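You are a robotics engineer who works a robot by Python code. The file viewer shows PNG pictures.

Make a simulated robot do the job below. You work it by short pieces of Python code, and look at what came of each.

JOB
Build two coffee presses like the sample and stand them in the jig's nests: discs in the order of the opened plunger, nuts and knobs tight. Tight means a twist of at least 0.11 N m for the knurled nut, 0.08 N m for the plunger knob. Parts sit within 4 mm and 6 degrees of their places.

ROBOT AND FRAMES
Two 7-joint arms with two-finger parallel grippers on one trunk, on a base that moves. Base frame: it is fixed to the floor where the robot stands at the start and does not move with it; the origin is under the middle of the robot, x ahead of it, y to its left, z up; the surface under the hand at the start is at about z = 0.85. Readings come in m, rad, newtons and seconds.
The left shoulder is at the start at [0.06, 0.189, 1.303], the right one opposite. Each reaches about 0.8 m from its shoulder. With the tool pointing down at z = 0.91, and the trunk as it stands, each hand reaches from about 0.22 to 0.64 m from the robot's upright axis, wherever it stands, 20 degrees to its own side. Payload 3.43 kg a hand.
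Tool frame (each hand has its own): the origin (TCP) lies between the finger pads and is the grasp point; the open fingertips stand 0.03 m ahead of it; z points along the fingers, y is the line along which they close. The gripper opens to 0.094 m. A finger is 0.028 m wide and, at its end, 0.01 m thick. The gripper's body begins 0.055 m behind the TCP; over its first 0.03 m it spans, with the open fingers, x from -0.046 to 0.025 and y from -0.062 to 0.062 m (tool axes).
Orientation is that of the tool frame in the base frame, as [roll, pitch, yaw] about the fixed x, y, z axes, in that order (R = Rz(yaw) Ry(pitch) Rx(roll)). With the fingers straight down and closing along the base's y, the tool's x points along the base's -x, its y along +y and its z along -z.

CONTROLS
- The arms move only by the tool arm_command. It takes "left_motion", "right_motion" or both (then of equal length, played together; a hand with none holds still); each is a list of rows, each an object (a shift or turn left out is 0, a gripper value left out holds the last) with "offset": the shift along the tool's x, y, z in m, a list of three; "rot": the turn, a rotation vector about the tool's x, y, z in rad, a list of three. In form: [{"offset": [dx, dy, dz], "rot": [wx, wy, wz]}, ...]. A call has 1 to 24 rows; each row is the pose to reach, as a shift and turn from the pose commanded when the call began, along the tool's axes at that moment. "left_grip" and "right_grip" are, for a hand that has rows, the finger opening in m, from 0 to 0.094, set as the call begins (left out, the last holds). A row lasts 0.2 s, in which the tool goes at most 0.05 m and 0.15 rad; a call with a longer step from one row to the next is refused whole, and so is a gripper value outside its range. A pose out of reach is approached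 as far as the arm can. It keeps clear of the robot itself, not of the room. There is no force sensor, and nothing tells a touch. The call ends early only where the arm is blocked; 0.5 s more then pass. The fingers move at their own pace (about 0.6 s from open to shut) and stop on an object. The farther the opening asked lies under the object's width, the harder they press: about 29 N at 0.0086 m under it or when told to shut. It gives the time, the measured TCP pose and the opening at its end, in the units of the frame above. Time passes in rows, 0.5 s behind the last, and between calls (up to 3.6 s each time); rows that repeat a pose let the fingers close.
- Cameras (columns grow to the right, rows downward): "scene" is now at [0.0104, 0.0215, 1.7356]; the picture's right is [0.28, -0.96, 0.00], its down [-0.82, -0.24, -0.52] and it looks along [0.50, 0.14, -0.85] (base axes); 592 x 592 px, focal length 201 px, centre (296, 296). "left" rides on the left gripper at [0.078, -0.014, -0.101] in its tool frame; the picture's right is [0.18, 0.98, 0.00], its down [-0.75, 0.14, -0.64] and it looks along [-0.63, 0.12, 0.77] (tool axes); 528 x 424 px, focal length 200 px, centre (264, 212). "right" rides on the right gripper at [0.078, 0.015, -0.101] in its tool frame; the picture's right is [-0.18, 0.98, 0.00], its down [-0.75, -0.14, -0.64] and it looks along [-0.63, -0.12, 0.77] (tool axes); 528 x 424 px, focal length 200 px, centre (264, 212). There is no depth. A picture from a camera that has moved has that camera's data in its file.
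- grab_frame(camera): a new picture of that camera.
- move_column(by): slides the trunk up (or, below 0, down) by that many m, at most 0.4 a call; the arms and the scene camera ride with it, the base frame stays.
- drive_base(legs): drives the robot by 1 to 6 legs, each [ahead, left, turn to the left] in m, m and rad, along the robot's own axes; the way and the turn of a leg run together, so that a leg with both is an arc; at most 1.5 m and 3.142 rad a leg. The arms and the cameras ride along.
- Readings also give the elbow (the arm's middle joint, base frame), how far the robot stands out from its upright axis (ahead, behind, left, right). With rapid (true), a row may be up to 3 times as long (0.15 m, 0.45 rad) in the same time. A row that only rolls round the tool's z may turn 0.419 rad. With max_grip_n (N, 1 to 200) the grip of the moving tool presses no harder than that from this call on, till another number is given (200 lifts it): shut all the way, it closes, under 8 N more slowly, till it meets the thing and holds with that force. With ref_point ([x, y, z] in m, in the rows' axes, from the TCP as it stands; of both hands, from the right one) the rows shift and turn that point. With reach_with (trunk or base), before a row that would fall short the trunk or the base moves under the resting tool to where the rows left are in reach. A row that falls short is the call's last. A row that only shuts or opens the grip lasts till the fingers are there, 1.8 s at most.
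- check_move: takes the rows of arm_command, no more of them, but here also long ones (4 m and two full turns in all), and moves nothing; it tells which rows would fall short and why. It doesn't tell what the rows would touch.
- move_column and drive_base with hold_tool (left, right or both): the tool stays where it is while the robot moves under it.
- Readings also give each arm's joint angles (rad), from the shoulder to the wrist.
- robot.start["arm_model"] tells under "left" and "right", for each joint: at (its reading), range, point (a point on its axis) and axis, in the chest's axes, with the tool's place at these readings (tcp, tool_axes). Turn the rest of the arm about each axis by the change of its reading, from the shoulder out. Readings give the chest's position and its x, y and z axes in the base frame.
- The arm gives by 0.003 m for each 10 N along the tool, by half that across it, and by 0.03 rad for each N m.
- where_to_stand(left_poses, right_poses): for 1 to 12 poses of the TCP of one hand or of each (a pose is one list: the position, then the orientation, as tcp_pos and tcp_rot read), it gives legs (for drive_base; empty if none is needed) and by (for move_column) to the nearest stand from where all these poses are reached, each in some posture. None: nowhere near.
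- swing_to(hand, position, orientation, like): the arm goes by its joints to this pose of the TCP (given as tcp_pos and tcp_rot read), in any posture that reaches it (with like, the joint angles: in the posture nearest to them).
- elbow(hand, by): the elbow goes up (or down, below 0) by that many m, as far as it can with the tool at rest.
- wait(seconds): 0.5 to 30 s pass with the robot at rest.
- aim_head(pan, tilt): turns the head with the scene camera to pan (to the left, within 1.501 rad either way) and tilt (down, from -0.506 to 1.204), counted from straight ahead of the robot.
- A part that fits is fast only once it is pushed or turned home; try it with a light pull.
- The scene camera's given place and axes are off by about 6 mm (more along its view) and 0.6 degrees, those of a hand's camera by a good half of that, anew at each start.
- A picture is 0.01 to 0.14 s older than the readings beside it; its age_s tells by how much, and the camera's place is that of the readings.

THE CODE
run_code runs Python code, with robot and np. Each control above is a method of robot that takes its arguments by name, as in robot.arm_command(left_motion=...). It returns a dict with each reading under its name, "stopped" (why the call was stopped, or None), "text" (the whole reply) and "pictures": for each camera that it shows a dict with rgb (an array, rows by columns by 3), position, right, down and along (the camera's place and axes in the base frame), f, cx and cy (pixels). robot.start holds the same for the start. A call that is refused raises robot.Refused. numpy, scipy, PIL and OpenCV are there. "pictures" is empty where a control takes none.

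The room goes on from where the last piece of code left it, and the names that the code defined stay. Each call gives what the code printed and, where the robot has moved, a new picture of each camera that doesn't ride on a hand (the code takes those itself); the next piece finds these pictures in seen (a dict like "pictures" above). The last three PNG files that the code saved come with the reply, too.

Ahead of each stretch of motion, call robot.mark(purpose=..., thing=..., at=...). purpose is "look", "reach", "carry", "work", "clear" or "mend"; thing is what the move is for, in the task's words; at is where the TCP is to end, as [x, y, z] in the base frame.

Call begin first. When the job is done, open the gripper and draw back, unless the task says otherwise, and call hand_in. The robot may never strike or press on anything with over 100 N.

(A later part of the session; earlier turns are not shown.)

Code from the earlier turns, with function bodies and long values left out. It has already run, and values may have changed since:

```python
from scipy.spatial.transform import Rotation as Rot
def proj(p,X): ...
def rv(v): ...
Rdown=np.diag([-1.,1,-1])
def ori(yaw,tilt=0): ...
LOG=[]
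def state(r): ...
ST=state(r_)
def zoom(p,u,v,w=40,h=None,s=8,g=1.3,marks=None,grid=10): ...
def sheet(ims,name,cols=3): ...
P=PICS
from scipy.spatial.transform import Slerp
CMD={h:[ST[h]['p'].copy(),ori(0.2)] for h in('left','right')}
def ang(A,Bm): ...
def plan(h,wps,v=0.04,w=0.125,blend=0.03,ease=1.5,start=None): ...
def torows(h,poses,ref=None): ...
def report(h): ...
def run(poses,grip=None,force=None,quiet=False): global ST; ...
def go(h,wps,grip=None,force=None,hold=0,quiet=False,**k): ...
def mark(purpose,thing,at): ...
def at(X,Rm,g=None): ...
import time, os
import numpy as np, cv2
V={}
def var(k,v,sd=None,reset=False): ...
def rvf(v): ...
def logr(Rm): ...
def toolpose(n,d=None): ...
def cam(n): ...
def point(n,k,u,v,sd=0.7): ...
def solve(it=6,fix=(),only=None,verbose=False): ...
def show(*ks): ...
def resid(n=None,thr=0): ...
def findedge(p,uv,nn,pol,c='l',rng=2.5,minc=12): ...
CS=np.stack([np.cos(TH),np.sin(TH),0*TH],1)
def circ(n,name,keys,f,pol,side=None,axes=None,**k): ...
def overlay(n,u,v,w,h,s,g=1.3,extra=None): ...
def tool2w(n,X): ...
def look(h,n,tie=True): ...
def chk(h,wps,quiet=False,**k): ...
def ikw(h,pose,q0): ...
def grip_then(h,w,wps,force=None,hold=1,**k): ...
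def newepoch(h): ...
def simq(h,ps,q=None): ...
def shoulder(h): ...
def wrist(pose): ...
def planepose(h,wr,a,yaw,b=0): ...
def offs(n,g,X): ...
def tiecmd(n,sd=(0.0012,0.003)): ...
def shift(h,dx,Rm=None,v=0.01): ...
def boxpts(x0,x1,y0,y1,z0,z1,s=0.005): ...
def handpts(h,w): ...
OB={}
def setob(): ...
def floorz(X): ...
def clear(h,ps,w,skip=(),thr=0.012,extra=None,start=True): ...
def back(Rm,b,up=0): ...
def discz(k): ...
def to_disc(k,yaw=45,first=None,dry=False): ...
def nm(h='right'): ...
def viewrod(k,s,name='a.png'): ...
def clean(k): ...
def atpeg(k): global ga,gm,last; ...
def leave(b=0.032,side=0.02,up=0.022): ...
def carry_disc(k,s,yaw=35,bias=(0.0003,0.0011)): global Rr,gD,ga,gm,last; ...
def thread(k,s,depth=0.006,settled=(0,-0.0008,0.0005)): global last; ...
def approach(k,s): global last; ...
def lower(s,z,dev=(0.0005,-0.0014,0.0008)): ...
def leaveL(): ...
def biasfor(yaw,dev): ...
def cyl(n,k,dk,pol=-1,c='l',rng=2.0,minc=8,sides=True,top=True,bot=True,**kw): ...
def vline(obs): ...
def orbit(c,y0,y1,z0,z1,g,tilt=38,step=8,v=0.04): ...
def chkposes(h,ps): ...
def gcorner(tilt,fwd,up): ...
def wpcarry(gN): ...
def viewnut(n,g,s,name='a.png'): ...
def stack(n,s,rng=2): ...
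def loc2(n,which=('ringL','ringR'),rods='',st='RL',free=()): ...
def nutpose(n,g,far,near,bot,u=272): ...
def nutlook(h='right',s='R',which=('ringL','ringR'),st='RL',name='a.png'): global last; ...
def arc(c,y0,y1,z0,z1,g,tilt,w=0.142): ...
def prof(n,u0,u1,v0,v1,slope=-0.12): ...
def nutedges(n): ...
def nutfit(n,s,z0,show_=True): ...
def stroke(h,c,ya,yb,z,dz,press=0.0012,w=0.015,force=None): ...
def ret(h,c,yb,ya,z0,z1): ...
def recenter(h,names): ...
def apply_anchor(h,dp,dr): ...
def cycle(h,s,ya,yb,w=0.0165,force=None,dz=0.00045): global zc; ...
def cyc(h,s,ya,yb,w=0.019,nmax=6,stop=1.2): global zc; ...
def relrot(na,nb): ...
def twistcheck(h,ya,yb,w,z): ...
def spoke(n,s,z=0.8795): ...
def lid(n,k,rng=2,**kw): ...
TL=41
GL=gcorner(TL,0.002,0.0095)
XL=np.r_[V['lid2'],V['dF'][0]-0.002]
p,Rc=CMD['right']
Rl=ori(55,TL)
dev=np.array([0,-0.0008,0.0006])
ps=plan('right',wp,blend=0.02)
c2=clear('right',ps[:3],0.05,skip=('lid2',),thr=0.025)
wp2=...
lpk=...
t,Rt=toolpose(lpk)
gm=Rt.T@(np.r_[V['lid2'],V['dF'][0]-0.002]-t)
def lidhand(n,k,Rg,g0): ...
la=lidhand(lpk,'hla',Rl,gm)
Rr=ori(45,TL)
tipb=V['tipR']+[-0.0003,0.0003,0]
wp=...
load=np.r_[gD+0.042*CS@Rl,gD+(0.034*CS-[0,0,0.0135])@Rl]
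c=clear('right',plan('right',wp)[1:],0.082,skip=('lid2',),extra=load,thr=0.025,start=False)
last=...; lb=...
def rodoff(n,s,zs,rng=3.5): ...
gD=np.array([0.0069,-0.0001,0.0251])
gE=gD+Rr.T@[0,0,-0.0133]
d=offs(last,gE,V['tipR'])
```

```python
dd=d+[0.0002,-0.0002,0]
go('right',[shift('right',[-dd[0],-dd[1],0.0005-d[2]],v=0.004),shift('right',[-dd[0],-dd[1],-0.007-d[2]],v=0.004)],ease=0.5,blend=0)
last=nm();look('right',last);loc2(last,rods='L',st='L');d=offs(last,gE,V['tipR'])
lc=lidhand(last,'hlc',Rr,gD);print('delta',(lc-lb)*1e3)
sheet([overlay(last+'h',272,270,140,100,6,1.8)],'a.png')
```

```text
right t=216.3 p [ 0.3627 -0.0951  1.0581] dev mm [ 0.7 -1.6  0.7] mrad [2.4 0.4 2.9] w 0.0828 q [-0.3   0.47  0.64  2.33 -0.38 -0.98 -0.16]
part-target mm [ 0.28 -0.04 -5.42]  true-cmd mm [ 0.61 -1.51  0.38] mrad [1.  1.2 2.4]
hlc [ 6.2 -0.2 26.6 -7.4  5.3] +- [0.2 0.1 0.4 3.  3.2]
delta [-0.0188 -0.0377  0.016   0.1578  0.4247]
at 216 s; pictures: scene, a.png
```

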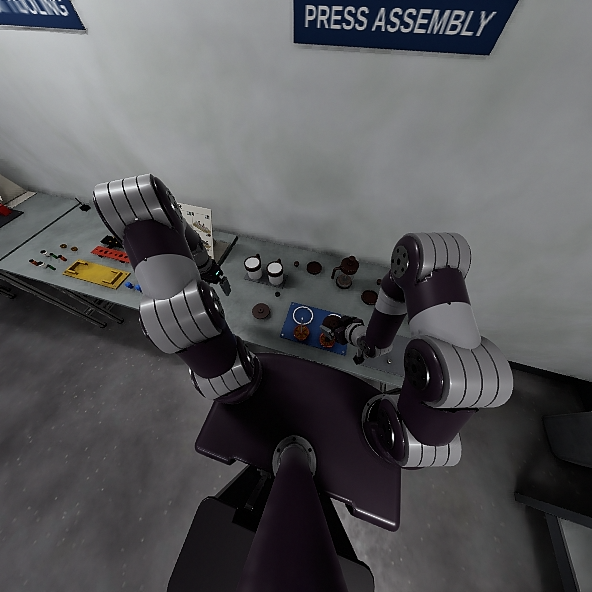

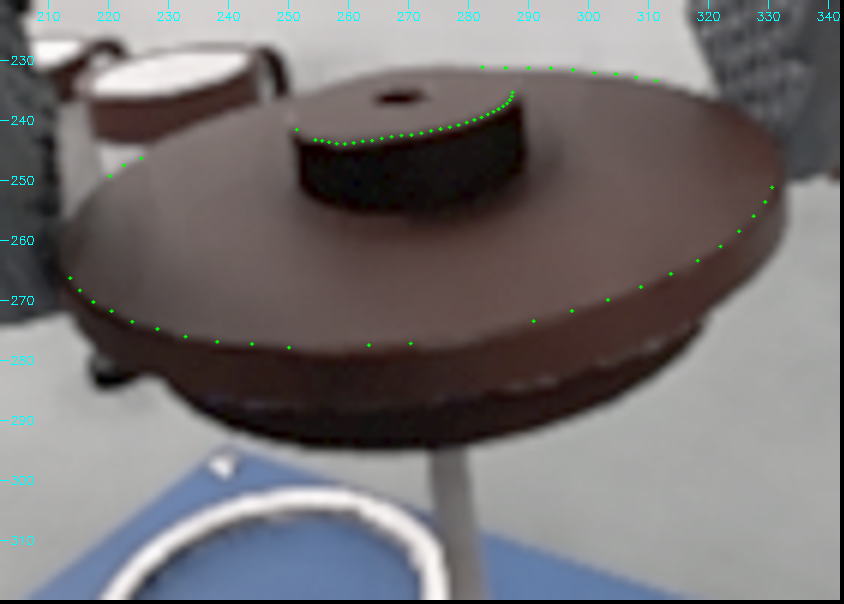

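```python
go('right',[shift('right',[-0.0002,0,-0.012],v=0.005)],ease=0.5)
last=nm();look('right',last);loc2(last,rods='L',st='L');d=offs(last,gE,V['tipR'])
lc=lidhand(last,'hlc',Rr,gD);print('delta',(lc-lb)*1e3)
if d[2]<-0.0155 and abs(lc[3]-lb[3])<0.02 and np.abs(lc[:3]-lb[:3]).max()<0.001:
    go('right',[shift('right',[-d[0]*0.5,-d[1]*0.5,-0.013],v=0.007)],ease=0.5)
    last=nm();look('right',last);loc2(last,rods='L',st='L');d=offs(last,gE,V['tipR']);lidhand(last,'hlc',Rr,gD)
sheet([overlay(last+'h',272,260,140,100,6,1.8)],'a.png')
```

```text
right t=217.4 p [ 0.363  -0.0953  1.0457] dev mm [ 1.3 -1.9  0.3] mrad [2.4 0.4 2.9] w 0.0828 q [-0.3   0.51  0.66  2.29 -0.37 -1.01 -0.17]
part-target mm [  0.53   0.2  -17.2 ]  true-cmd mm [ 1.06 -1.27  0.6 ] mrad [1.4 1.2 2.6]
hlc [ 6.2 -0.2 26.5 -6.9  6.6] +- [0.2 0.1 0.4 2.8 2.9]
delta [ 0.0473 -0.0456 -0.057   0.6662  1.7485]
right t=218.4 p [ 0.3628 -0.0952  1.0333] dev mm [ 1.4 -1.6  0.9] mrad [2.4 0.4 2.9] w 0.0828 q [-0.3   0.55  0.68  2.26 -0.36 -1.04 -0.18]
part-target mm [ -0.45   0.69 -29.72]  true-cmd mm [ 0.35 -0.68  1.08] mrad [1.  1.1 1.8]
hlc [ 6.2 -0.2 26.6 -7.4  7.4] +- [0.2 0.1 0.4 2.8 2.9]
at 218 s; pictures: scene, a.png
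```

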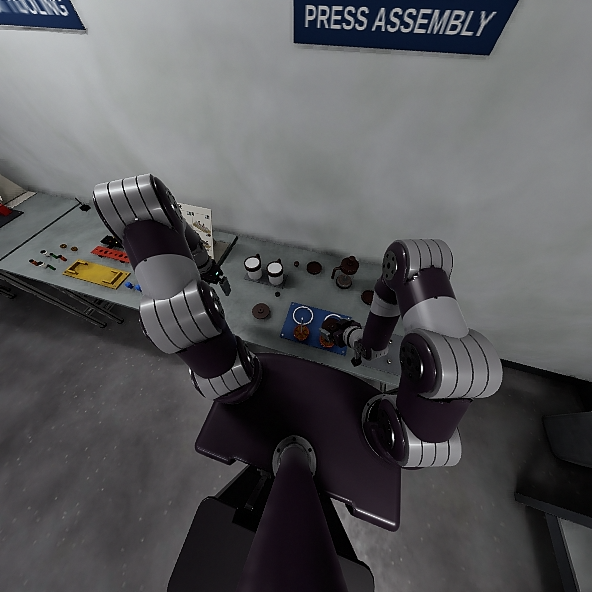

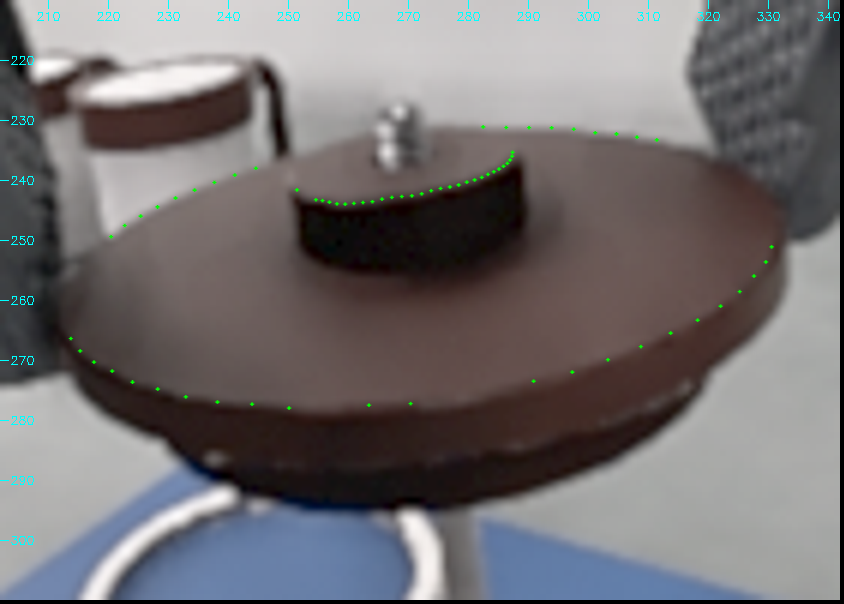

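```python
foot=np.r_[V['footR'][:2]-[0.0005,-0.0011],0.8938]
wp=[at(foot+[0,0,0.02],Rr,gE)+(0.025,),at(foot,Rr,gE)+(0.012,)]
if chk('right',wp): go('right',wp)
last=nm();look('right',last);sheet([overlay(last,272,270,200,140,4,1.8)],'a.png')
OB['lidR']=(*V['footR'][:2],0.0415,0.908)
def resample(ps,n,start):
    seq=[tuple(start)]+list(ps);t=np.linspace(0,len(ps),n+1)[1:];sl=Slerp(np.arange(len(seq)),Rot.from_matrix([s[1] for s in seq]));Ps=np.array([s[0] for s in seq])
    return [(np.array([np.interp(a,np.arange(len(seq)),Ps[:,k]) for k in range(3)]),sl(min(a,len(ps))).as_matrix()) for a in t]
def both(pl,pr):
    n=max(len(pl),len(pr));return {'left':resample(pl,n,CMD['left']),'right':resample(pr,n,CMD['right'])}
def chk2(pp):
    n=len(pp['left']);st=max(1,-(-n//24));t=robot.check_move(**{h+'_motion':torows(h,v[::-1][::st][::-1]) for h,v in pp.items()})['text'];print(n,t[:400]);return 'every row' in t
p,Rc=CMD['right']
wpr=[(p+back(Rc,0.02,0.03)-Rc[:,1]*0.005,Rc,0.03),planepose('right',np.array([0.27,-0.26,1.17]),40,15,6),planepose('right',np.array([0.32,-0.27,1.21]),32,5),planepose('right',np.array([0.40,-0.27,1.25]),8,0),(np.array([0.44,-0.27,1.05]),ori(0))]
pr=plan('right',wpr,blend=0.01);clear('right',pr,0.094,thr=0.025);print(np.round(simq('right',pr),2))
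print(ST['left']['q'],ST['left']['p'],CMD['left'][0],logr(ST['left']['R']@CMD['left'][1].T))
lp=[l['st']['left']['p'] for l in LOG];lr=[logr(l['st']['left']['R']@CMD['left'][1].T) for l in LOG];print(np.mean(lp,0),np.std(lp,0),np.mean(lp[-15:],0),np.mean(lr,0),np.std(lr,0))
```

```text
6 rows: every row is in reach
right t=219.9 p [ 0.3619 -0.0951  0.9292] dev mm [ 0.2 -1.1 -1.4] mrad [2.4 0.4 2.9] w 0.0828 q [-0.3   0.91  0.79  1.92 -0.34 -1.16 -0.23]
clear: {'finger-stackR': (np.float64(24.2), 0), 'finger-lidR': (np.float64(4.7), 0), 'body-rodR': (np.float64(11.6), 0), 'finger-rodR': (np.float64(8.2), 3)}
[[-0.3   0.89  0.8   1.94 -0.34 -1.16 -0.24  0.  ]
 [-0.23  0.81  0.81  2.03 -0.38 -1.17 -0.28  0.  ]
 [-0.16  0.76  0.81  2.08 -0.32 -1.18 -0.28  0.  ]
 [-0.09  0.71  0.8   2.12 -0.27 -1.17 -0.27  0.  ]
 [-0.02  0.67  0.78  2.16 -0.22 -1.15 -0.26  0.  ]
 [ 0.03  0.63  0.76  2.18 -0.16 -1.12 -0.25  0.  ]
 [ 0.07  0.59  0.71  2.2  -0.1  -1.04 -0.23  0.  ]
 [ 0.09  0.54  0.61  2.22 -0.04 -0.83 -0.19  0.  ]
 [ 0.09  0.52  0.53  2.21  0.01 -0.62 -0.18  0.  ]
 [ 0.08  0.51  0.45  2.19  0.02 -0.41 -0.16  0.  ]
 [ 0.08  0.53  0.39  2.15  0.04 -0.2  -0.15  0.  ]
 [ 0.07  0.64  0.18  2.18  0.11 -0.02 -0.19  0.  ]
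 [ 0.07  0.77 -0.04  2.18 -0.01  0.19 -0.06  0.  ]
 [ 0.06  0.79 -0.06  2.14 -0.    0.27 -0.06  0.  ]]
[ 0.73   0.283  0.524  1.768  0.     0.567 -0.73 ] [0.3569 0.3693 1.1212] [0.3554 0.3699 1.1199] [-0.0006  0.003  -0.0019]
[0.357  0.3693 1.1209] [0.0006 0.0006 0.0005] [0.3569 0.3693 1.1212] [-0.001   0.002  -0.0009] [0.0011 0.0006 0.0007]
at 220 s; pictures: scene, a.png
```

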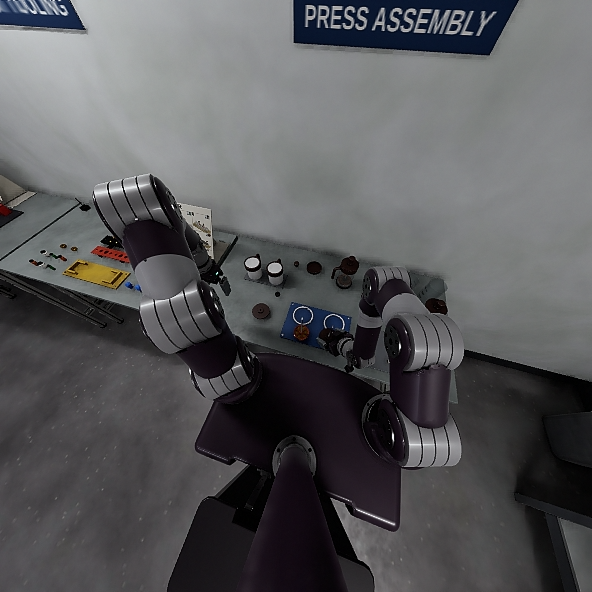

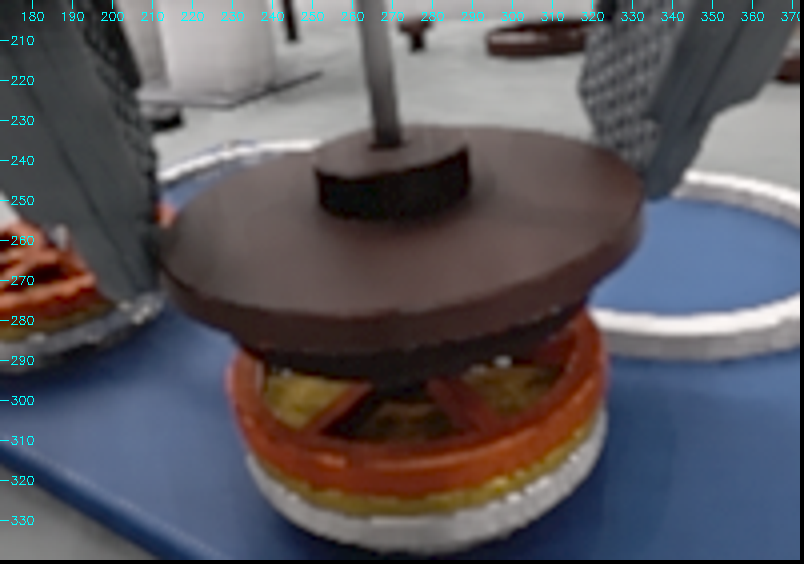

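```python
CMD['left']=[np.array([0.3569,0.3693,1.1210]),rvf([-0.001,0.002,-0.0009])@CMD['left'][1]];newepoch('left')
TN=45;gN=gcorner(TN,0.0,0.004);XN=np.r_[V['nutL'],0.8565];Rn=ori(18,TN)
wpl=[planepose('left',np.array([0.36,0.31,1.28]),12,5),planepose('left',np.array([0.365,0.22,1.17]),36,14),at(XN+[0,0,0.035]+back(Rn,0.015),Rn,gN)]
pl=plan('left',wpl,blend=0.01);clear('left',pl,0.045,thr=0.03);print(np.round(simq('left',pl),2))
clear('left',[at(XN,Rn,gN)],0.042,thr=0.03,start=False,skip=('nutL',))
cL=V['footL'][:2]
Rr=ori(-20,TN)
fut=[at(XN,Rn,gN),at(V['tipL']+[0.08,0.08,0.03],ori(0,TN),gN),at(V['tipL']+[0,0,0.013],Rr,gN),at([*cL,0.95],ori(10,TN),gN)]+orbit(cL,10,40,0.95,0.89,gN,TN,step=15)+orbit(cL,40,-140,0.89,0.89,gN,TN,step=20)
print(chkposes('left',pl[1::2]+fut))
for y in(45,40,35,-140): print(y,end=' ');clear('left',[at([*cL,0.887],ori(y,TN),gN)],0.036,thr=0.03,start=False,skip=('stackL','sockL','rodL'))
wpr=[(p+back(Rc,0.03,0.035)-Rc[:,1]*0.003,Rc,0.025),planepose('right',np.array([0.27,-0.26,1.18]),40,15,6)]+wpr[2:]
pr=plan('right',wpr,blend=0.01);clear('right',pr,0.094,thr=0.025)
pp=both(pl,pr);chk2(pp)
```

```text
clear: {'finger-nutL': (np.float64(29.4), 9)}
[[ 0.71  0.29  0.55  1.78  0.01  0.5  -0.7   0.  ]
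 [ 0.64  0.28  0.62  1.82  0.03  0.29 -0.6   0.  ]
 [ 0.56  0.28  0.7   1.82  0.16  0.09 -0.62  0.  ]
 [ 0.5   0.02  1.23  1.47  0.51  0.08 -0.86  0.  ]
 [ 0.43 -0.15  1.64  1.15  0.82  0.05 -1.05  0.  ]
 [ 0.35 -0.03  1.64  1.13 -0.11 -0.17 -0.02  0.  ]
 [ 0.27  0.12  1.64  1.06  0.08 -0.33 -0.1   0.  ]
 [ 0.19  0.29  1.63  0.96  0.18 -0.45 -0.1   0.  ]
 [ 0.11  0.48  1.62  0.82  0.27 -0.55 -0.09  0.  ]
 [ 0.08  0.55  1.6   0.78  0.3  -0.58 -0.09  0.  ]]
clear: {'finger-floor': (np.float64(1.5), 0), 'cam-floor': (np.float64(23.8), 0)}
left hand would fall short: row 3, 4, 5, 6, 7, 8, 9, 10, 11, 12, 13, 14, 15, 16, 17 (row 3: joint 3 at its end (1 is at the shoulder); short by 0.033 m and 0.105 rad; another posture of the arm reache
45 clear: {'finger-floor': (np.float64(24.0), 0), 'finger-lidR': (np.float64(24.2), 0), 'body-rodR': (np.float64(20.5), 0), 'body-lidR': (np.float64(27.3), 0), 'cam-lidR': (np.float64(26.5), 0), 'wrist-rodR': (np.float64(28.0), 0)}
40 clear: {'finger-floor': (np.float64(24.0), 0), 'finger-lidR': (np.float64(25.4), 0), 'body-rodR': (np.float64(27.5), 0), 'body-lidR': (np.float64(27.3), 0)}
35 clear: {'finger-floor': (np.float64(24.0), 0), 'finger-lidR': (np.float64(27.4), 0), 'body-lidR': (np.float64(27.3), 0)}
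-140 clear: {'finger-floor': (np.float64(24.0), 0)}
clear: {'finger-stackR': (np.float64(23.6), 0), 'finger-lidR': (np.float64(4.4), 0), 'body-rodR': (np.float64(11.6), 0), 'finger-rodR': (np.float64(15.3), 3)}
14 left hand would fall short: row 8, 9, 10, 11, 12, 13, 14 (row 8: joint 3 at its end (1 is at the shoulder); short by 0.021 m and 0.07 rad; another posture of the arm reaches the last pose; with reach_with the robot looks for a place from which the rows are in reach)
at 220 s; pictures: scene
```

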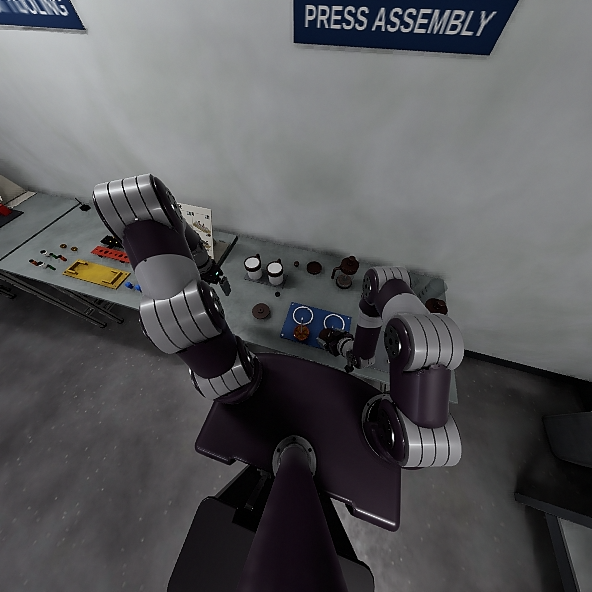

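```python
def planepath(h,keys,n):
    """keys: list of (t,wrist,a,yaw,b); rows eased at the ends"""
    k=np.arange(n)+0.5;sp=np.minimum(1,np.minimum(k,n-k)/1.2);s=np.cumsum(sp)/sp.sum();ts=[q[0] for q in keys];A=np.array([np.r_[q[1],q[2],q[3],q[4]] for q in keys])
    o=[]
    for t in s:
        x=np.array([np.interp(t,ts,A[:,j]) for j in range(6)]);o.append(planepose(h,x[:3],x[3],x[4],x[5]))
    return o
def planekey(h,pose,t):
    wr=wrist(pose);d=wr-shoulder(h);az=np.arctan2(d[1],d[0]);z=rv([0,0,-az])@pose[1][:,2]
    b=np.degrees(np.arcsin(z[1]));a=np.degrees(np.arctan2(z[0],-z[2]));zz=pose[1][:,2];ax=np.cross([0,0,-1],zz);n=np.linalg.norm(ax)
    M=(rv(ax/n*np.arcsin(n)) if n>1e-9 else np.eye(3)).T@pose[1]@Rdown.T
    return (t,wr,a,np.degrees(np.arctan2(M[1,0],M[0,0])),b)
def steps(h,ps):
    s=[tuple(CMD[h])]+list(ps);return max(np.linalg.norm(a[0]-b[0]) for a,b in zip(s,s[1:])),max(ang(a[1],b[1]) for a,b in zip(s,s[1:]))
endL=at(XN+[0,0,0.035]+back(Rn,0.015),Rn,gN);k0=planekey('left',CMD['left'],0);k1=planekey('left',endL,1);print(k0,k1)
for f,am in((0.35,38),(0.5,40),(0.65,42)):
    km=(0.55,k0[1]+(k1[1]-k0[1])*f,am,k0[3]+(k1[3]-k0[3])*f,0)
    pl=planepath('left',[k0,km,k1],14);print(f,am,steps('left',pl),chkposes('left',pl),'|',chkposes('left',pl[1::2]+fut))
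    print(np.round(simq('left',pl)[:,4:6].T,2))
```

```text
(0, array([0.3573, 0.3695, 1.326 ]), np.float64(-0.12355550089351167), np.float64(0.14843377695229948), np.float64(0.033883190827914925)) (1, array([0.3778, 0.1539, 1.0636]), np.float64(44.22419610072612), np.float64(18.000000000000004), np.float64(9.344394113233761))
0.35 38 (np.float64(0.04025339647703354), np.float64(0.09758087245663313)) every row is in reach | left hand would fall short: row 10, 11, 12, 13, 14, 15, 16, 17, 18 (row 10: the arm would meet the robot's body; short by 0.003 m and 0.017 rad; another posture of the arm reaches the last pose; with 
[[-0.   -0.   -0.   -0.    0.01 -0.   -0.    0.02  0.08  0.11  0.15  0.18  0.21  0.22]
 [ 0.51  0.37  0.23  0.09 -0.04 -0.17 -0.3  -0.43 -0.53 -0.62 -0.7  -0.76 -0.81 -0.82]]
0.5 40 (np.float64(0.03010979877430143), np.float64(0.10647073833154716)) every row is in reach | left hand would fall short: row 11, 12, 13, 14, 15, 16, 17, 18 (row 11: the arm would meet the robot's body; short by 0.091 m and 0.524 rad; another posture of the arm reaches the last pose; with reac
[[-0.   -0.   -0.    0.01  0.   -0.   -0.    0.02  0.07  0.11  0.14  0.18  0.21  0.22]
 [ 0.5   0.33  0.17  0.01 -0.14 -0.29 -0.44 -0.56 -0.62 -0.68 -0.73 -0.78 -0.81 -0.82]]
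0.65 42 (np.float64(0.030967452589115273), np.float64(0.11722109557340467)) every row is in reach | left hand would fall short: row 10, 11, 12, 13, 14, 15, 16, 17, 18 (row 10: the arm would meet the robot's body; short by 0.005 m and 0.017 rad; another posture of the arm reaches the last pose; with 
[[-0.   -0.   -0.    0.01 -0.   -0.   -0.    0.02  0.06  0.1   0.14  0.17  0.21  0.22]
 [ 0.49  0.3   0.11 -0.06 -0.23 -0.4  -0.56 -0.67 -0.7  -0.74 -0.77 -0.79 -0.81 -0.82]]
at 220 s; pictures: scene
```

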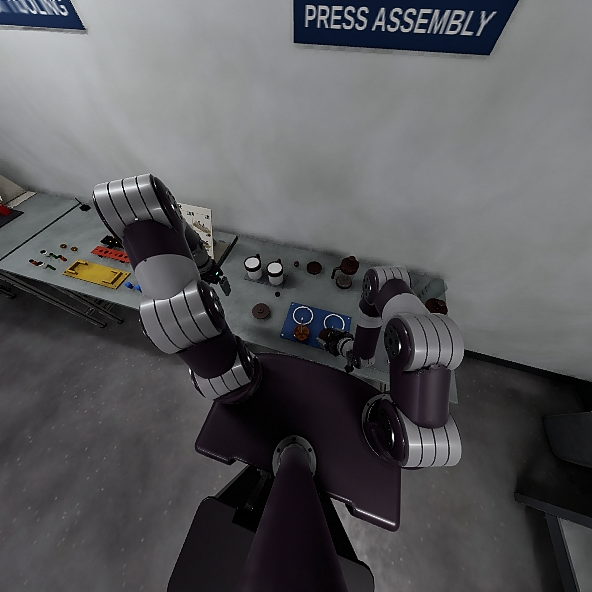

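```python
km=(0.55,k0[1]+(k1[1]-k0[1])*0.5,40,k0[3]+(k1[3]-k0[3])*0.5,0);pl=planepath('left',[k0,km,k1],14)
def test_shift(sh,ythread):
    Rr_=ori(ythread,TN)
    f=[at(V['tipL']+[0.09,0.09,0.02],ori(ythread/2,TN),gN),at(V['tipL']+[0,0,0.013],Rr_,gN),at([*cL,0.96],Rr_,gN)]+orbit(cL,ythread,40,0.96,0.89,gN,TN,step=22)+orbit(cL,40,-140,0.89,0.886,gN,TN,step=18)
    f=[(a+sh,b) for a,b in f];return chkposes('left',pl[1:12:2]+f)[:150]
for sh in([0,0,0],[0,0,-0.1],[0.03,0,0],[0,-0.06,0],[0.03,-0.06,0]):
    for yt in(-60,20): print(sh,yt,test_shift(np.array(sh),yt))
```

```text
[0, 0, 0] -60 left hand would fall short: row 11, 12, 13, 14, 15, 16, 17 (row 11: the arm would meet the robot's body; short by 0.003 m and 0.087 rad; another postu
[0, 0, 0] 20 left hand would fall short: row 8, 9, 10, 11, 12, 13, 14, 15, 16, 17, 18, 19, 20 (row 8: the arm would meet the robot's body; short by 0.005 m and 0.0
[0, 0, -0.1] -60 every row is in reach
[0, 0, -0.1] 20 left hand would fall short: row 8 (row 8: the arm would meet the robot's body; short by 0.012 m and 0.017 rad; another posture of the arm reaches the 
[0.03, 0, 0] -60 every row is in reach
[0.03, 0, 0] 20 every row is in reach
[0, -0.06, 0] -60 left hand would fall short: row 11, 12, 13, 14, 15, 16, 17 (row 11: the arm would meet the robot's body; short by 0.003 m and 0.087 rad; another postu
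[0, -0.06, 0] 20 left hand would fall short: row 8, 9, 10, 11, 12, 13, 14, 15, 16, 17, 18, 19, 20 (row 8: the arm would meet the robot's body; short by 0.005 m and 0.0
[0.03, -0.06, 0] -60 left hand would fall short: row 14, 15, 16 (row 14: the arm would meet the other arm; short by 0.016 m and 0.401 rad; another posture of the arm reach
[0.03, -0.06, 0] 20 left hand would fall short: row 10, 11, 12, 13 (row 10: the arm would meet the other arm; short by 0.034 m and 0.175 rad; another posture of the arm r
at 220 s; pictures: scene
```

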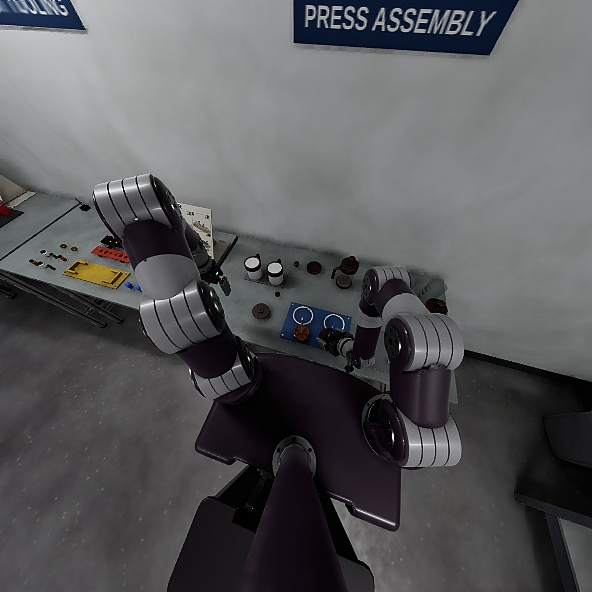

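```python
kr=[planekey('right',CMD['right'],0),planekey('right',(p+back(Rc,0.03,0.035)-Rc[:,1]*0.003,Rc),0.15),(0.4,np.array([0.275,-0.255,1.185]),40,15,4),(0.55,np.array([0.32,-0.268,1.21]),32,6,0),(1,np.array([0.44,-0.27,1.255]),0,0,0)]
pr=planepath('right',kr,16);pl=planepath('left',[k0,km,k1],16)
print(steps('right',pr),steps('left',pl));clear('right',pr,0.094,thr=0.025);clear('left',pl,0.05,thr=0.03);print(np.round(simq('right',pr)[:,4:6].T,2))
pp={'left':[tuple(CMD['left'])]+pl,'right':[tuple(CMD['right'])]+pr}
if chk2(pp) and max(steps('right',pr)[1],steps('left',pl)[1])<0.149:
    mark('reach','second knurled nut',at(XN,Rn,gN)[0])
    run(pp,{'right':0.094,'left':0.044})
    nr=nm();look('right',nr);last=nm('left');look('left',last)
    for rng in(3,1.5): cyl(last,'nutL','dN',rng=rng);solve(4,only=['d_'+last])
    offs(last,gN,XN)
    sheet([overlay(last,264,290,528,268,3)],'a.png');sheet([overlay(nr,264,290,528,268,3,1.6)],'b.png')
```

```text
(np.float64(0.04293088370116049), np.float64(0.1594861521774174)) (np.float64(0.02606997492061784), np.float64(0.09223232092601047))
clear: {'finger-stackR': (np.float64(23.6), 0), 'finger-lidR': (np.float64(4.3), 0), 'body-rodR': (np.float64(11.7), 0), 'finger-rodR': (np.float64(8.3), 3)}
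clear: {}
[[-0.34 -0.37 -0.37 -0.29 -0.21 -0.13 -0.07 -0.03  0.    0.    0.    0.    0.01 -0.01 -0.   -0.  ]
 [-1.16 -1.18 -1.19 -1.16 -1.12 -1.07 -0.97 -0.82 -0.66 -0.51 -0.36 -0.21 -0.06  0.09  0.24  0.3 ]]
17 every row is in reach
at 220 s; pictures: scene
```

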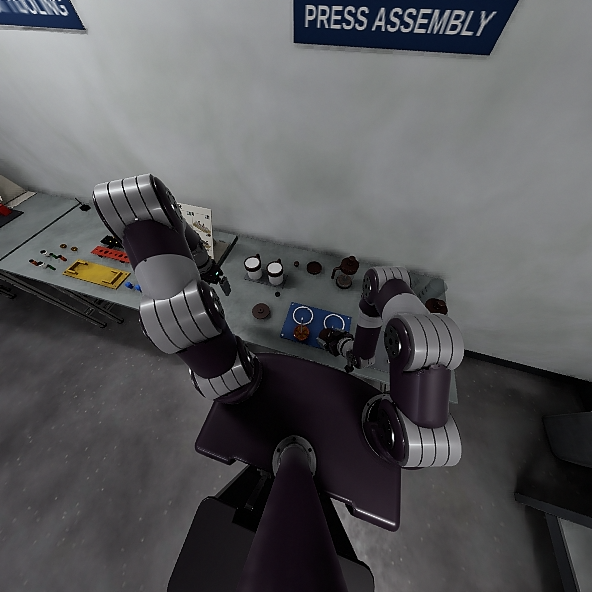

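```python
kr[1]=planekey('right',(p+back(Rc,0.038,0.04)-Rc[:,1]*0.002,Rc),0.16)
pr=planepath('right',kr,18);pl=planepath('left',[k0,km,k1],18)
print(steps('right',pr),steps('left',pl));clear('right',pr,0.094,thr=0.025)
pp={'left':[tuple(CMD['left'])]+pl,'right':[tuple(CMD['right'])]+pr}
if chk2(pp) and max(steps('right',pr)[1],steps('left',pl)[1])<0.149:
    mark('reach','second knurled nut',at(XN,Rn,gN)[0])
    run(pp,{'right':0.094,'left':0.044})
    nr=nm();look('right',nr);last=nm('left');look('left',last)
    for rng in(3,1.5): cyl(last,'nutL','dN',rng=rng);solve(4,only=['d_'+last])
    offs(last,gN,XN)
    sheet([overlay(last,264,290,528,268,3)],'a.png');sheet([overlay(nr,264,290,528,268,3,1.6)],'b.png')
```

```text
(np.float64(0.03869430791884203), np.float64(0.1459795881366244)) (np.float64(0.022985574541233414), np.float64(0.08135301367559915))
clear: {'finger-stackR': (np.float64(23.4), 0), 'finger-lidR': (np.float64(4.2), 0), 'body-rodR': (np.float64(11.8), 0), 'finger-rodR': (np.float64(14.5), 4)}
19 every row is in reach
left t=225.4 p [0.5146 0.1979 0.92  ] dev mm [-1.1 -0.8  1.4] mrad [-0.6 -1.9  2.3] w 0.0439 q [ 0.08  0.84  0.98  1.36  0.22 -0.83  0.02]
right t=225.4 p [ 0.4409 -0.2713  1.0502] dev mm [ 0.9 -1.3  0.2] mrad [0.6 0.  2.6] w 0.0937 q [ 0.07  0.64  0.24  1.97  0.    0.28 -0.07]
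part-target mm [-14.5   -4.36  36.32]  true-cmd mm [-0.23  0.28  1.32] mrad [-0.1 -0.6  1. ]
at 225 s; pictures: scene, a.png, b.png
```

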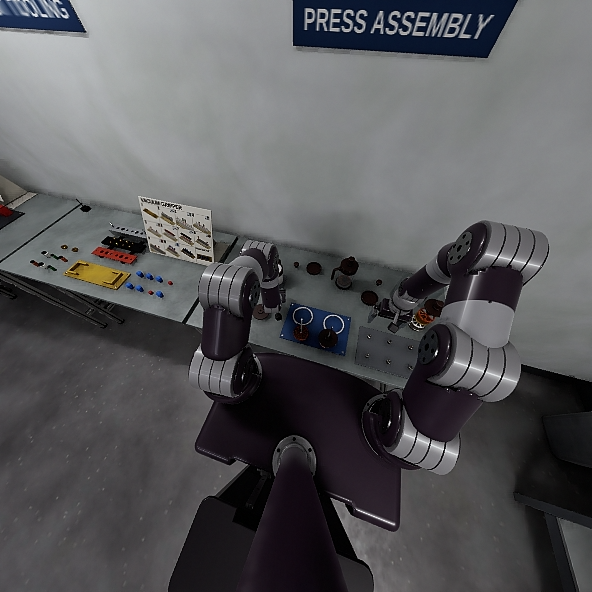

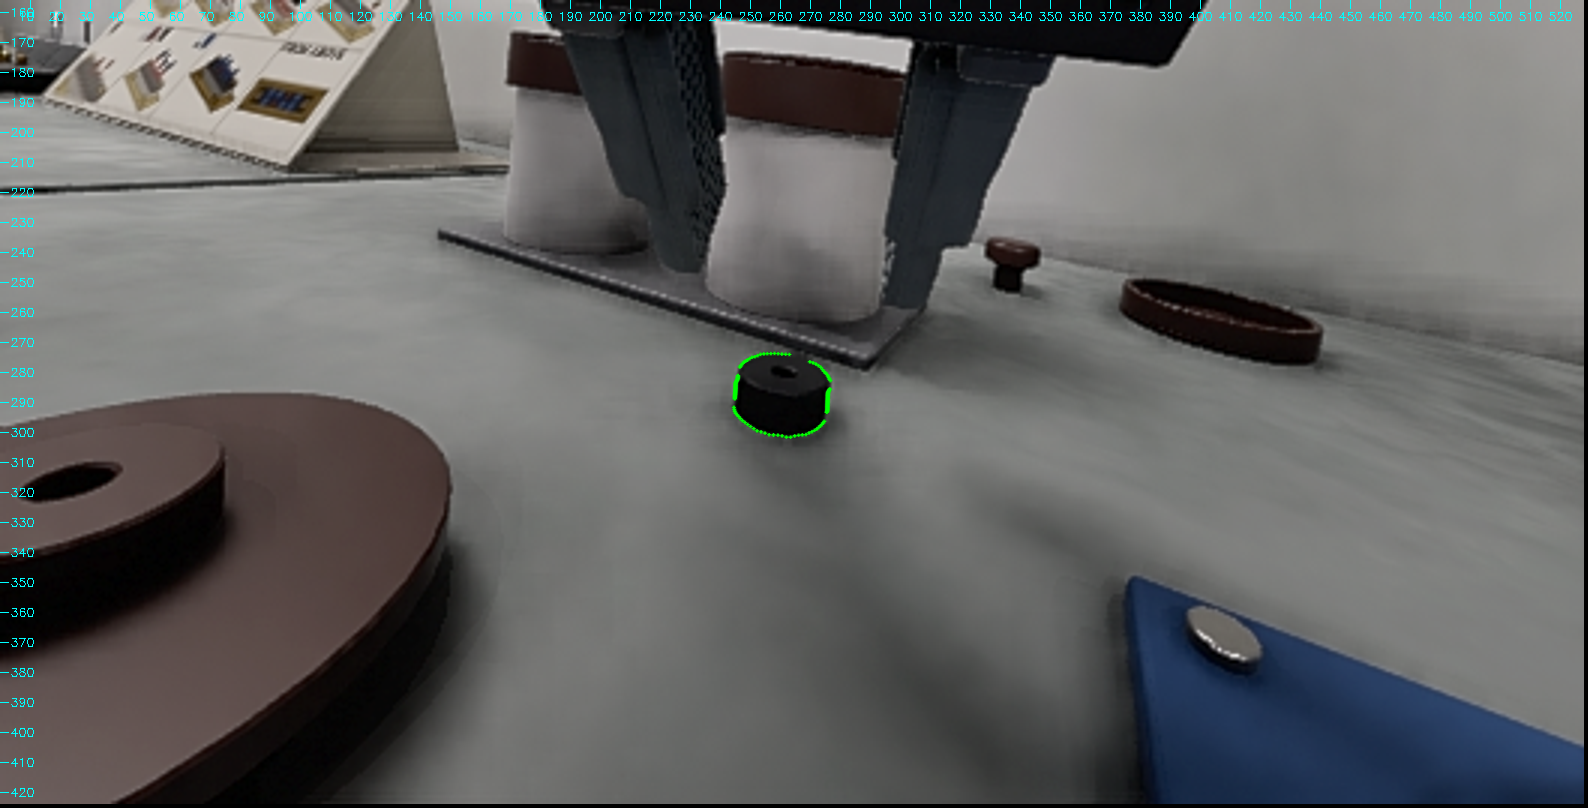

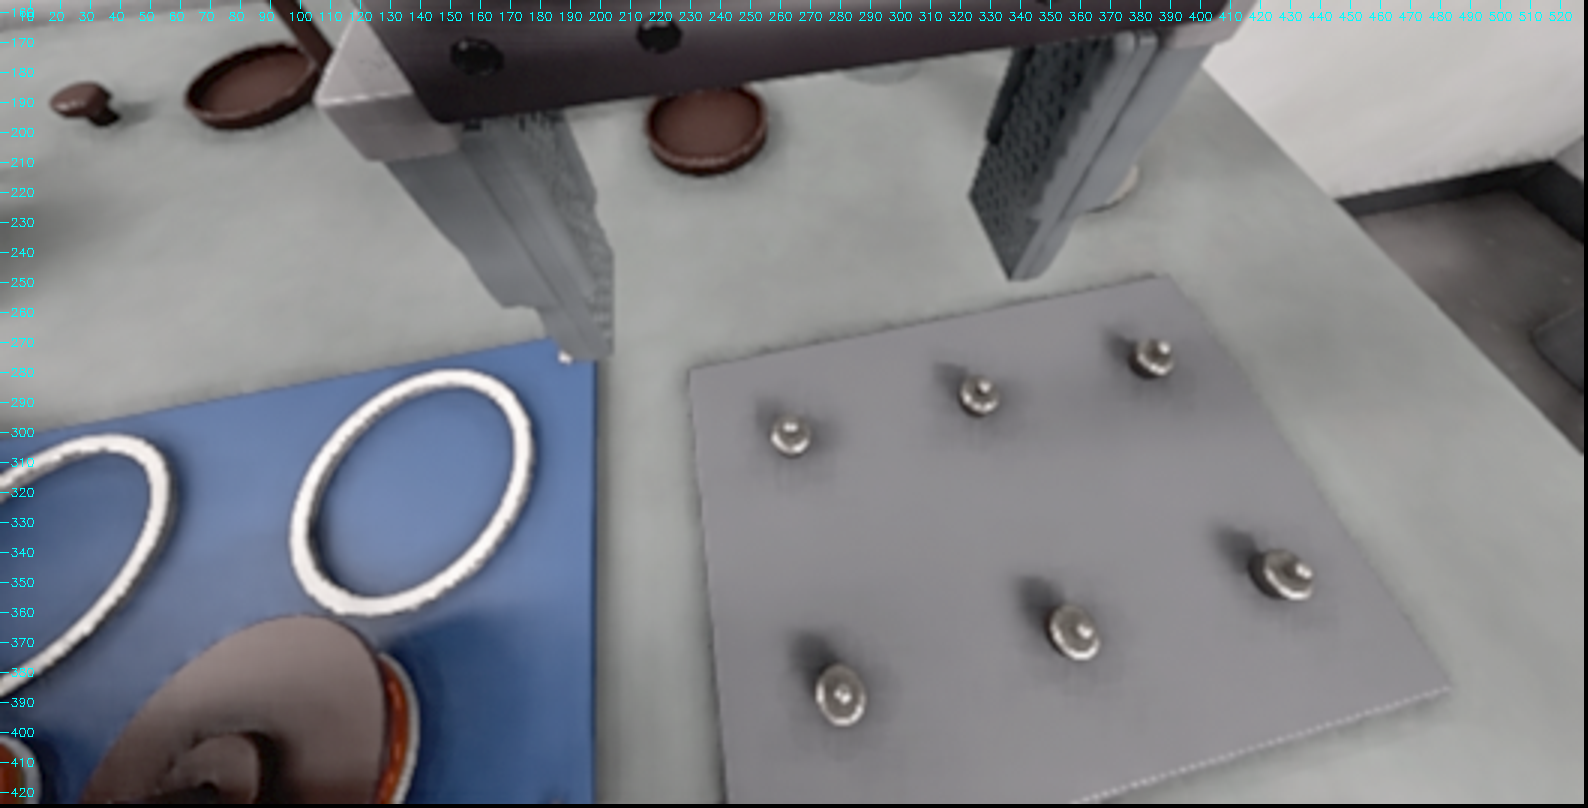

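```python
nl=last
point(nl,'sBL',1224/3,156+634/3,sd=1.2)
w=P[nl]['st']['left']['w']/2
ims=[]
for sg in(1,-1):
    X=tool2w(nl,[[0.0141,sg*(w+0.001),0.0297],[-0.0141,sg*(w+0.001),0.0297]]);uv=proj(cam(nl),X);c=uv.mean(0);print(uv.ravel());ims.append(zoom(P[nl],c[0],c[1],44,56,10,1.8,uv,5))
sheet(ims,'b.png')
t0=time.time()
for rng in(3,1.5):
    lid(nl,'lid1',rng);cyl(nl,'nutL','dN',rng=rng);solve(3)
print(time.time()-t0);resid(nl,0.9)
show('m_left','m_right','d_'+nl,'nutL','lid1','tipL','tipR','footL','footR','ringL','ringR','ringd','dN','dF','eb_left','eb_right')
offs(nl,gN,np.r_[V['nutL'],0.8565])
sheet([overlay(nl,264,290,528,268,3)],'a.png')
```

```text
[232.7407 247.8554 242.3065 218.7891]
[294.2012 258.1607 297.2935 226.965 ]
12.70231580734253
('L59', 'lid1ff', 'e') 24 rms 1.12 
('L59', 'lid1hn', 'e') 20 rms 1.14 
('L59', 'nutLs-1', 'e') 40 rms 0.97 
m_left [ 7.4  0.  -0.9 -3.2 -6.3 -0. ] +- [0.4 0.4 0.5 1.2 1.3 1.1]
m_right [-2.5  2.7 -1.7 -6.6  0.8  7. ] +- [0.2 0.1 0.3 0.5 0.3 0.5]
d_L59 [ 0.3  0.3  0.1  1.1 -0.1  0.4] +- [0.5 0.4 0.3 1.1 1.1 1.2]
nutL [540.9 206.5] +- [0.3 0.3]
lid1 [422.7 250. ] +- [0.3 0.3]
tipL [ 369.6   33.2 1026.4] +- [0.2 0.2 0.6]
tipR [ 370.3  -87.2 1026.5] +- [0.2 0.2 0.6]
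footL [369.5  32.9 866. ] +- [0.2 0.3 0.9]
footR [370.4 -87.3 866.3] +- [0.2 0.2 1.2]
ringL [459.1  48.9] +- [0.2 0.2]
ringR [ 460.5 -101.1] +- [0.1 0.1]
ringd [864.6  47.7  42.8] +- [0.3 0.  0. ]
dN [861.6  11.   12.7] +- [0.4 0.1 0. ]
dF [866.   41.6 874.6  13. ] +- [0.4 0.1 0.4 0.1]
eb_left [208.3] +- [26.]
eb_right [472.4] +- [11.8]
part-target mm [-14.46  -4.53  36.29]  true-cmd mm [-0.01 -0.23  1.29] mrad [ 0.9 -0.9  1.5]
at 225 s; pictures: b.png, a.png
```

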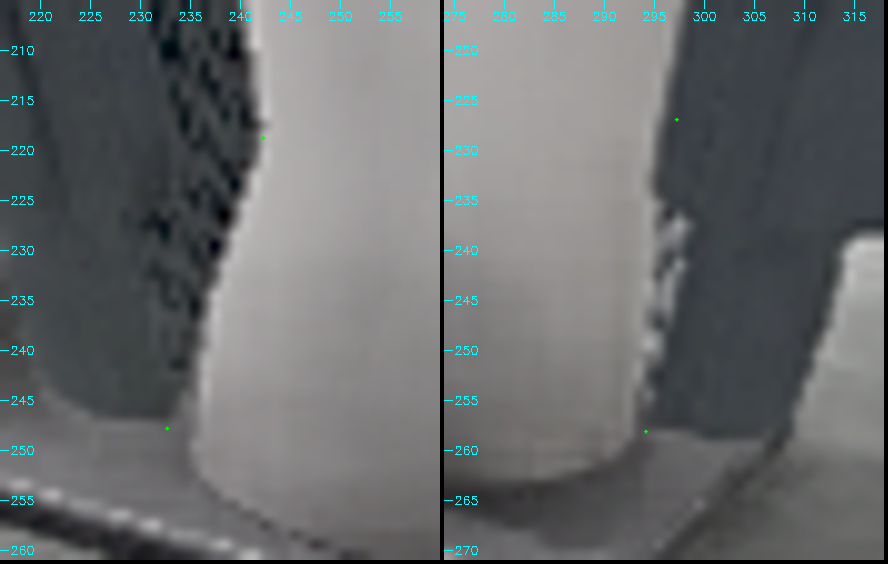

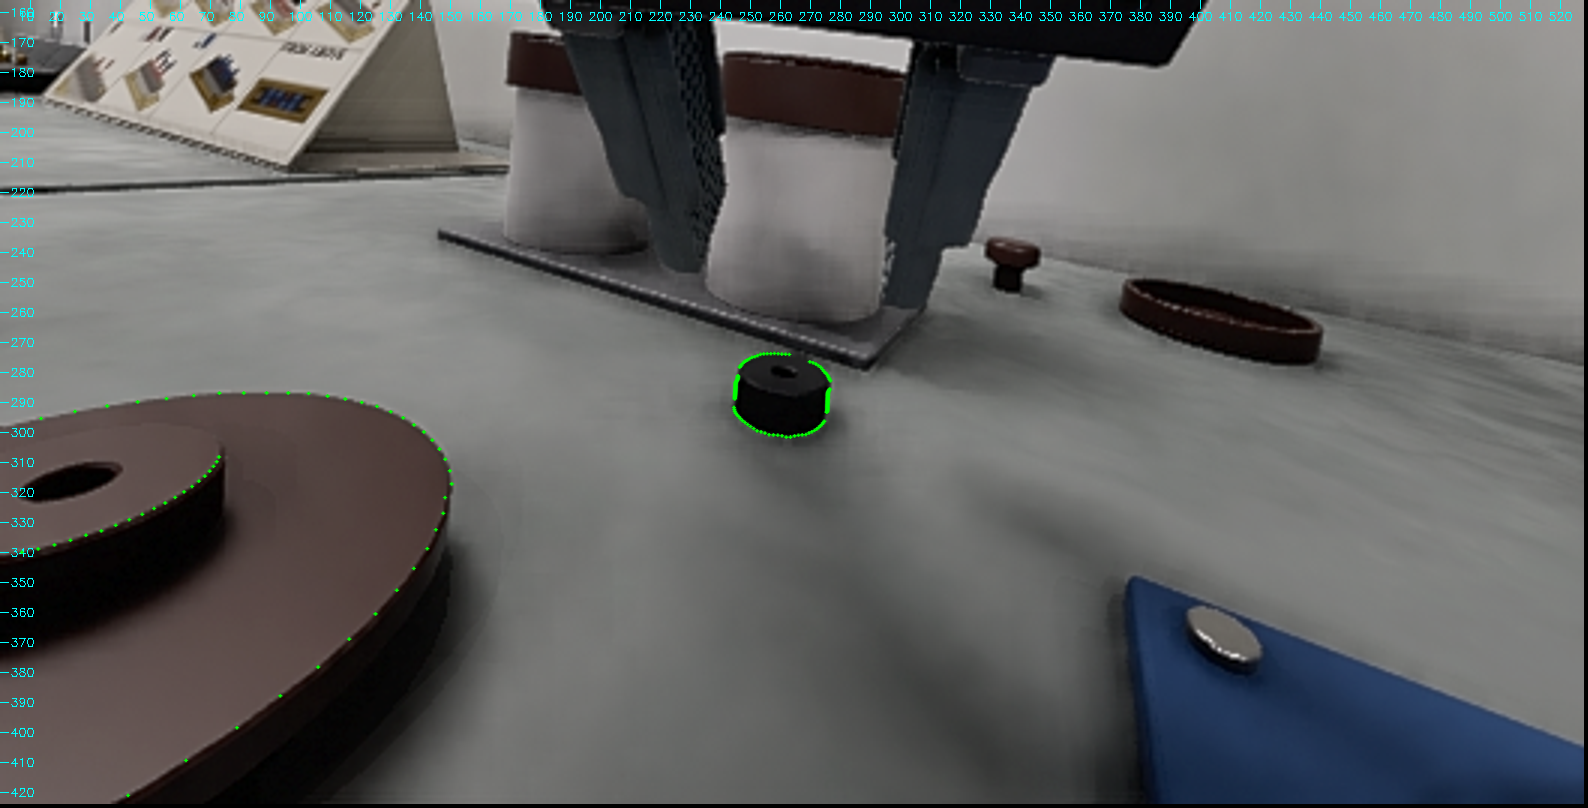

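```python
XN=np.r_[V['nutL'],0.8563];tgt=XN-[0.0,-0.0002,0.0009];gN=gcorner(TN,0.0003,0.004)
go('left',[at(tgt+[0,0,0.012],Rn,gN)+(0.02,),at(tgt,Rn,gN)+(0.008,)])
last=nm('left');look('left',last);npk=last
for rng in(3,1.5): cyl(last,'nutL','dN',rng=rng,mask=False);lid(last,'lid1',rng);solve(4,only=['d_'+last])
offs(last,gN,XN);resid(last,0.9)
t,Rt=toolpose(last);gm=Rt.T@(np.r_[V['nutL'],V['dN'][0]-V['dN'][1]/2]-t);print(gm,gN)
sheet([overlay(last,264,260,528,200,3,1.6)],'a.png')
```

```text
left t=226.5 p [0.5286 0.2037 0.8832] dev mm [-1.3  0.5  0.7] mrad [-0.6 -1.9  2.3] w 0.0439 q [ 0.09  1.    0.94  1.22  0.22 -0.8   0.01]
part-target mm [-0.49  0.88  0.1 ]  true-cmd mm [-0.49  0.68  1.  ] mrad [-0.2 -0.7  0.9]
('L60', 'nutLt', 'e') 25 rms 2.48 
('L60', 'nutLb', 'e') 26 rms 1.22 
('L60', 'nutLs1', 'e') 40 rms 1.47 
('L60', 'lid1ff', 'e') 17 rms 1.15 
('L60', 'lid1hn', 'e') 10 rms 1.61 
[ 0.0111 -0.001   0.0278] [0.011  0.     0.0274]
at 227 s; pictures: scene, a.png
```

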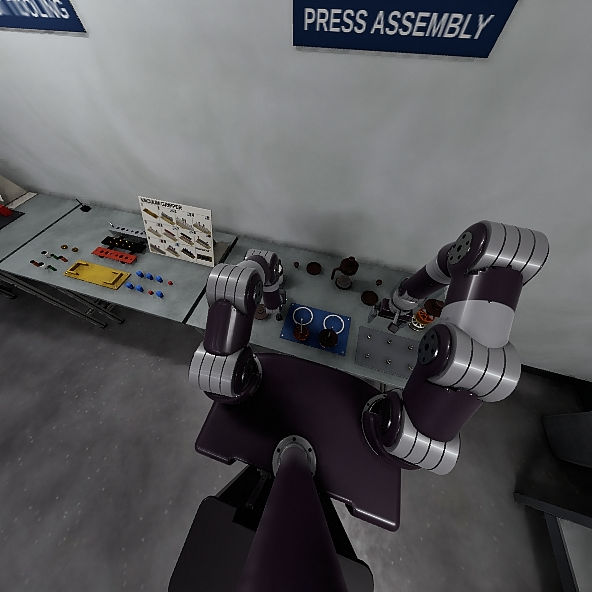

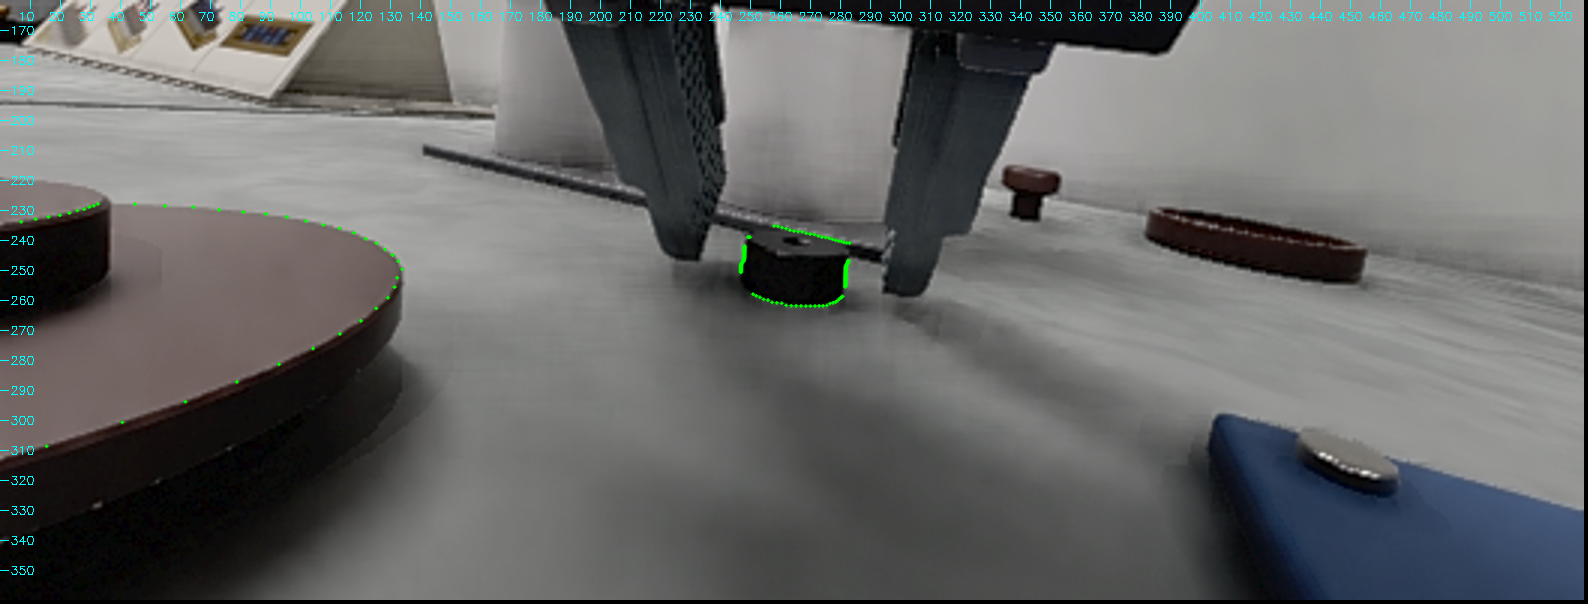

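```python
def drive(legs,**k):
    global ST
    old=ST;r=robot.drive_base(legs=legs,**k);ST=state(r);print(r['stopped'],old['base'],ST['base'])
    dth=ST['base'][2]-old['base'][2]
    for h in CMD:
        dp=ST[h]['p']-old[h]['p'];CMD[h]=[CMD[h][0]+dp*[1,1,0],rvf([0,0,dth])@CMD[h][1]];newepoch(h);report(h)
    return r
gN=gm*[1,0,1];Rr=ori(25,TN)
mark('carry','second knurled nut',at([*cL,0.89],Rr,gN)[0])
wp=[at(XN+[0,0,0.04]+back(Rn,0.008),Rn,gN)+(0.025,),at([0.495,0.125,1.03],ori(22,TN),gN)]
c=clear('left',plan('left',wp),0.025,skip=('nutL',),thr=0.03);OB.pop('nutL')
if chk('left',wp):
    grip_then('left',0.015,wp)
    drive([[-0.035,0,0]])
    tipb=V['tipL']+[0,0,0]
    wp=[at(tipb+[0.01,0.01,0.032],Rr,gN),at(tipb+[0,0,0.014],Rr,gN)+(0.012,)]
    c=clear('left',plan('left',wp),0.025,thr=0.03)
    fut=[w[:2] for w in wp]+[at([*cL,0.96],Rr,gN)]+orbit(cL,25,42,0.96,0.89,gN,TN,step=22)+orbit(cL,42,-138,0.89,0.886,gN,TN,step=12)
    print(chkposes('left',fut))
    if chk('left',wp) and c>0.005:
        go('left',wp)
        last=nm('left');look('left',last);loc2(last,rods='L',st='')
        d=offs(last,gN,V['tipL']);viewnut(last,gN,'L');sheet([overlay(last,264,290,528,268,2)],'b.png')
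```

```text
clear: {'finger-floor': (np.float64(3.1), 0), 'cam-floor': (np.float64(25.4), 0), 'cam-rodL': (np.float64(9.4), 5)}
7 rows: every row is in reach
left t=229.4 p [0.4836 0.1195 1.0587] dev mm [-0.5 -1.1  1.3] mrad [ 1.  -1.3 -5. ] w 0.0236 q [-0.24  0.33  0.92  1.83  0.66 -0.74 -0.06]
None [0.0515, -0.0493, 0.359] [0.0169, -0.0606, 0.358]
left t=230.8 p [0.4448 0.1213 1.06  ] dev mm [-0.5 -1.1  2.6] mrad [ 0.3 -3.8 -2.5] w 0.0236 q [-0.24  0.32  0.92  1.83  0.66 -0.74 -0.06]
right t=230.8 p [ 0.4029 -0.2714  1.0496] dev mm [ 0.4 -0.9 -0.4] mrad [ 1.6 -3.   3.6] w 0.0937 q [ 0.07  0.64  0.25  1.97  0.    0.28 -0.07]
clear: {'finger-rodL': (np.float64(13.5), 5)}
every row is in reach
6 rows: every row is in reach
left t=232.3 p [0.3605 0.0253 1.0703] dev mm [ 1.6 -2.9  2.5] mrad [ 4.4 -1.9 -7.5] w 0.0236 q [-0.76  0.3   0.88  1.97  1.18 -0.79  0.01]
part-target mm [ 2.75 -1.59 15.74]  true-cmd mm [ 2.75 -1.59  1.74] mrad [ 3.4 -2.4 -6.6]
at 232 s; pictures: scene, a.png, b.png
```

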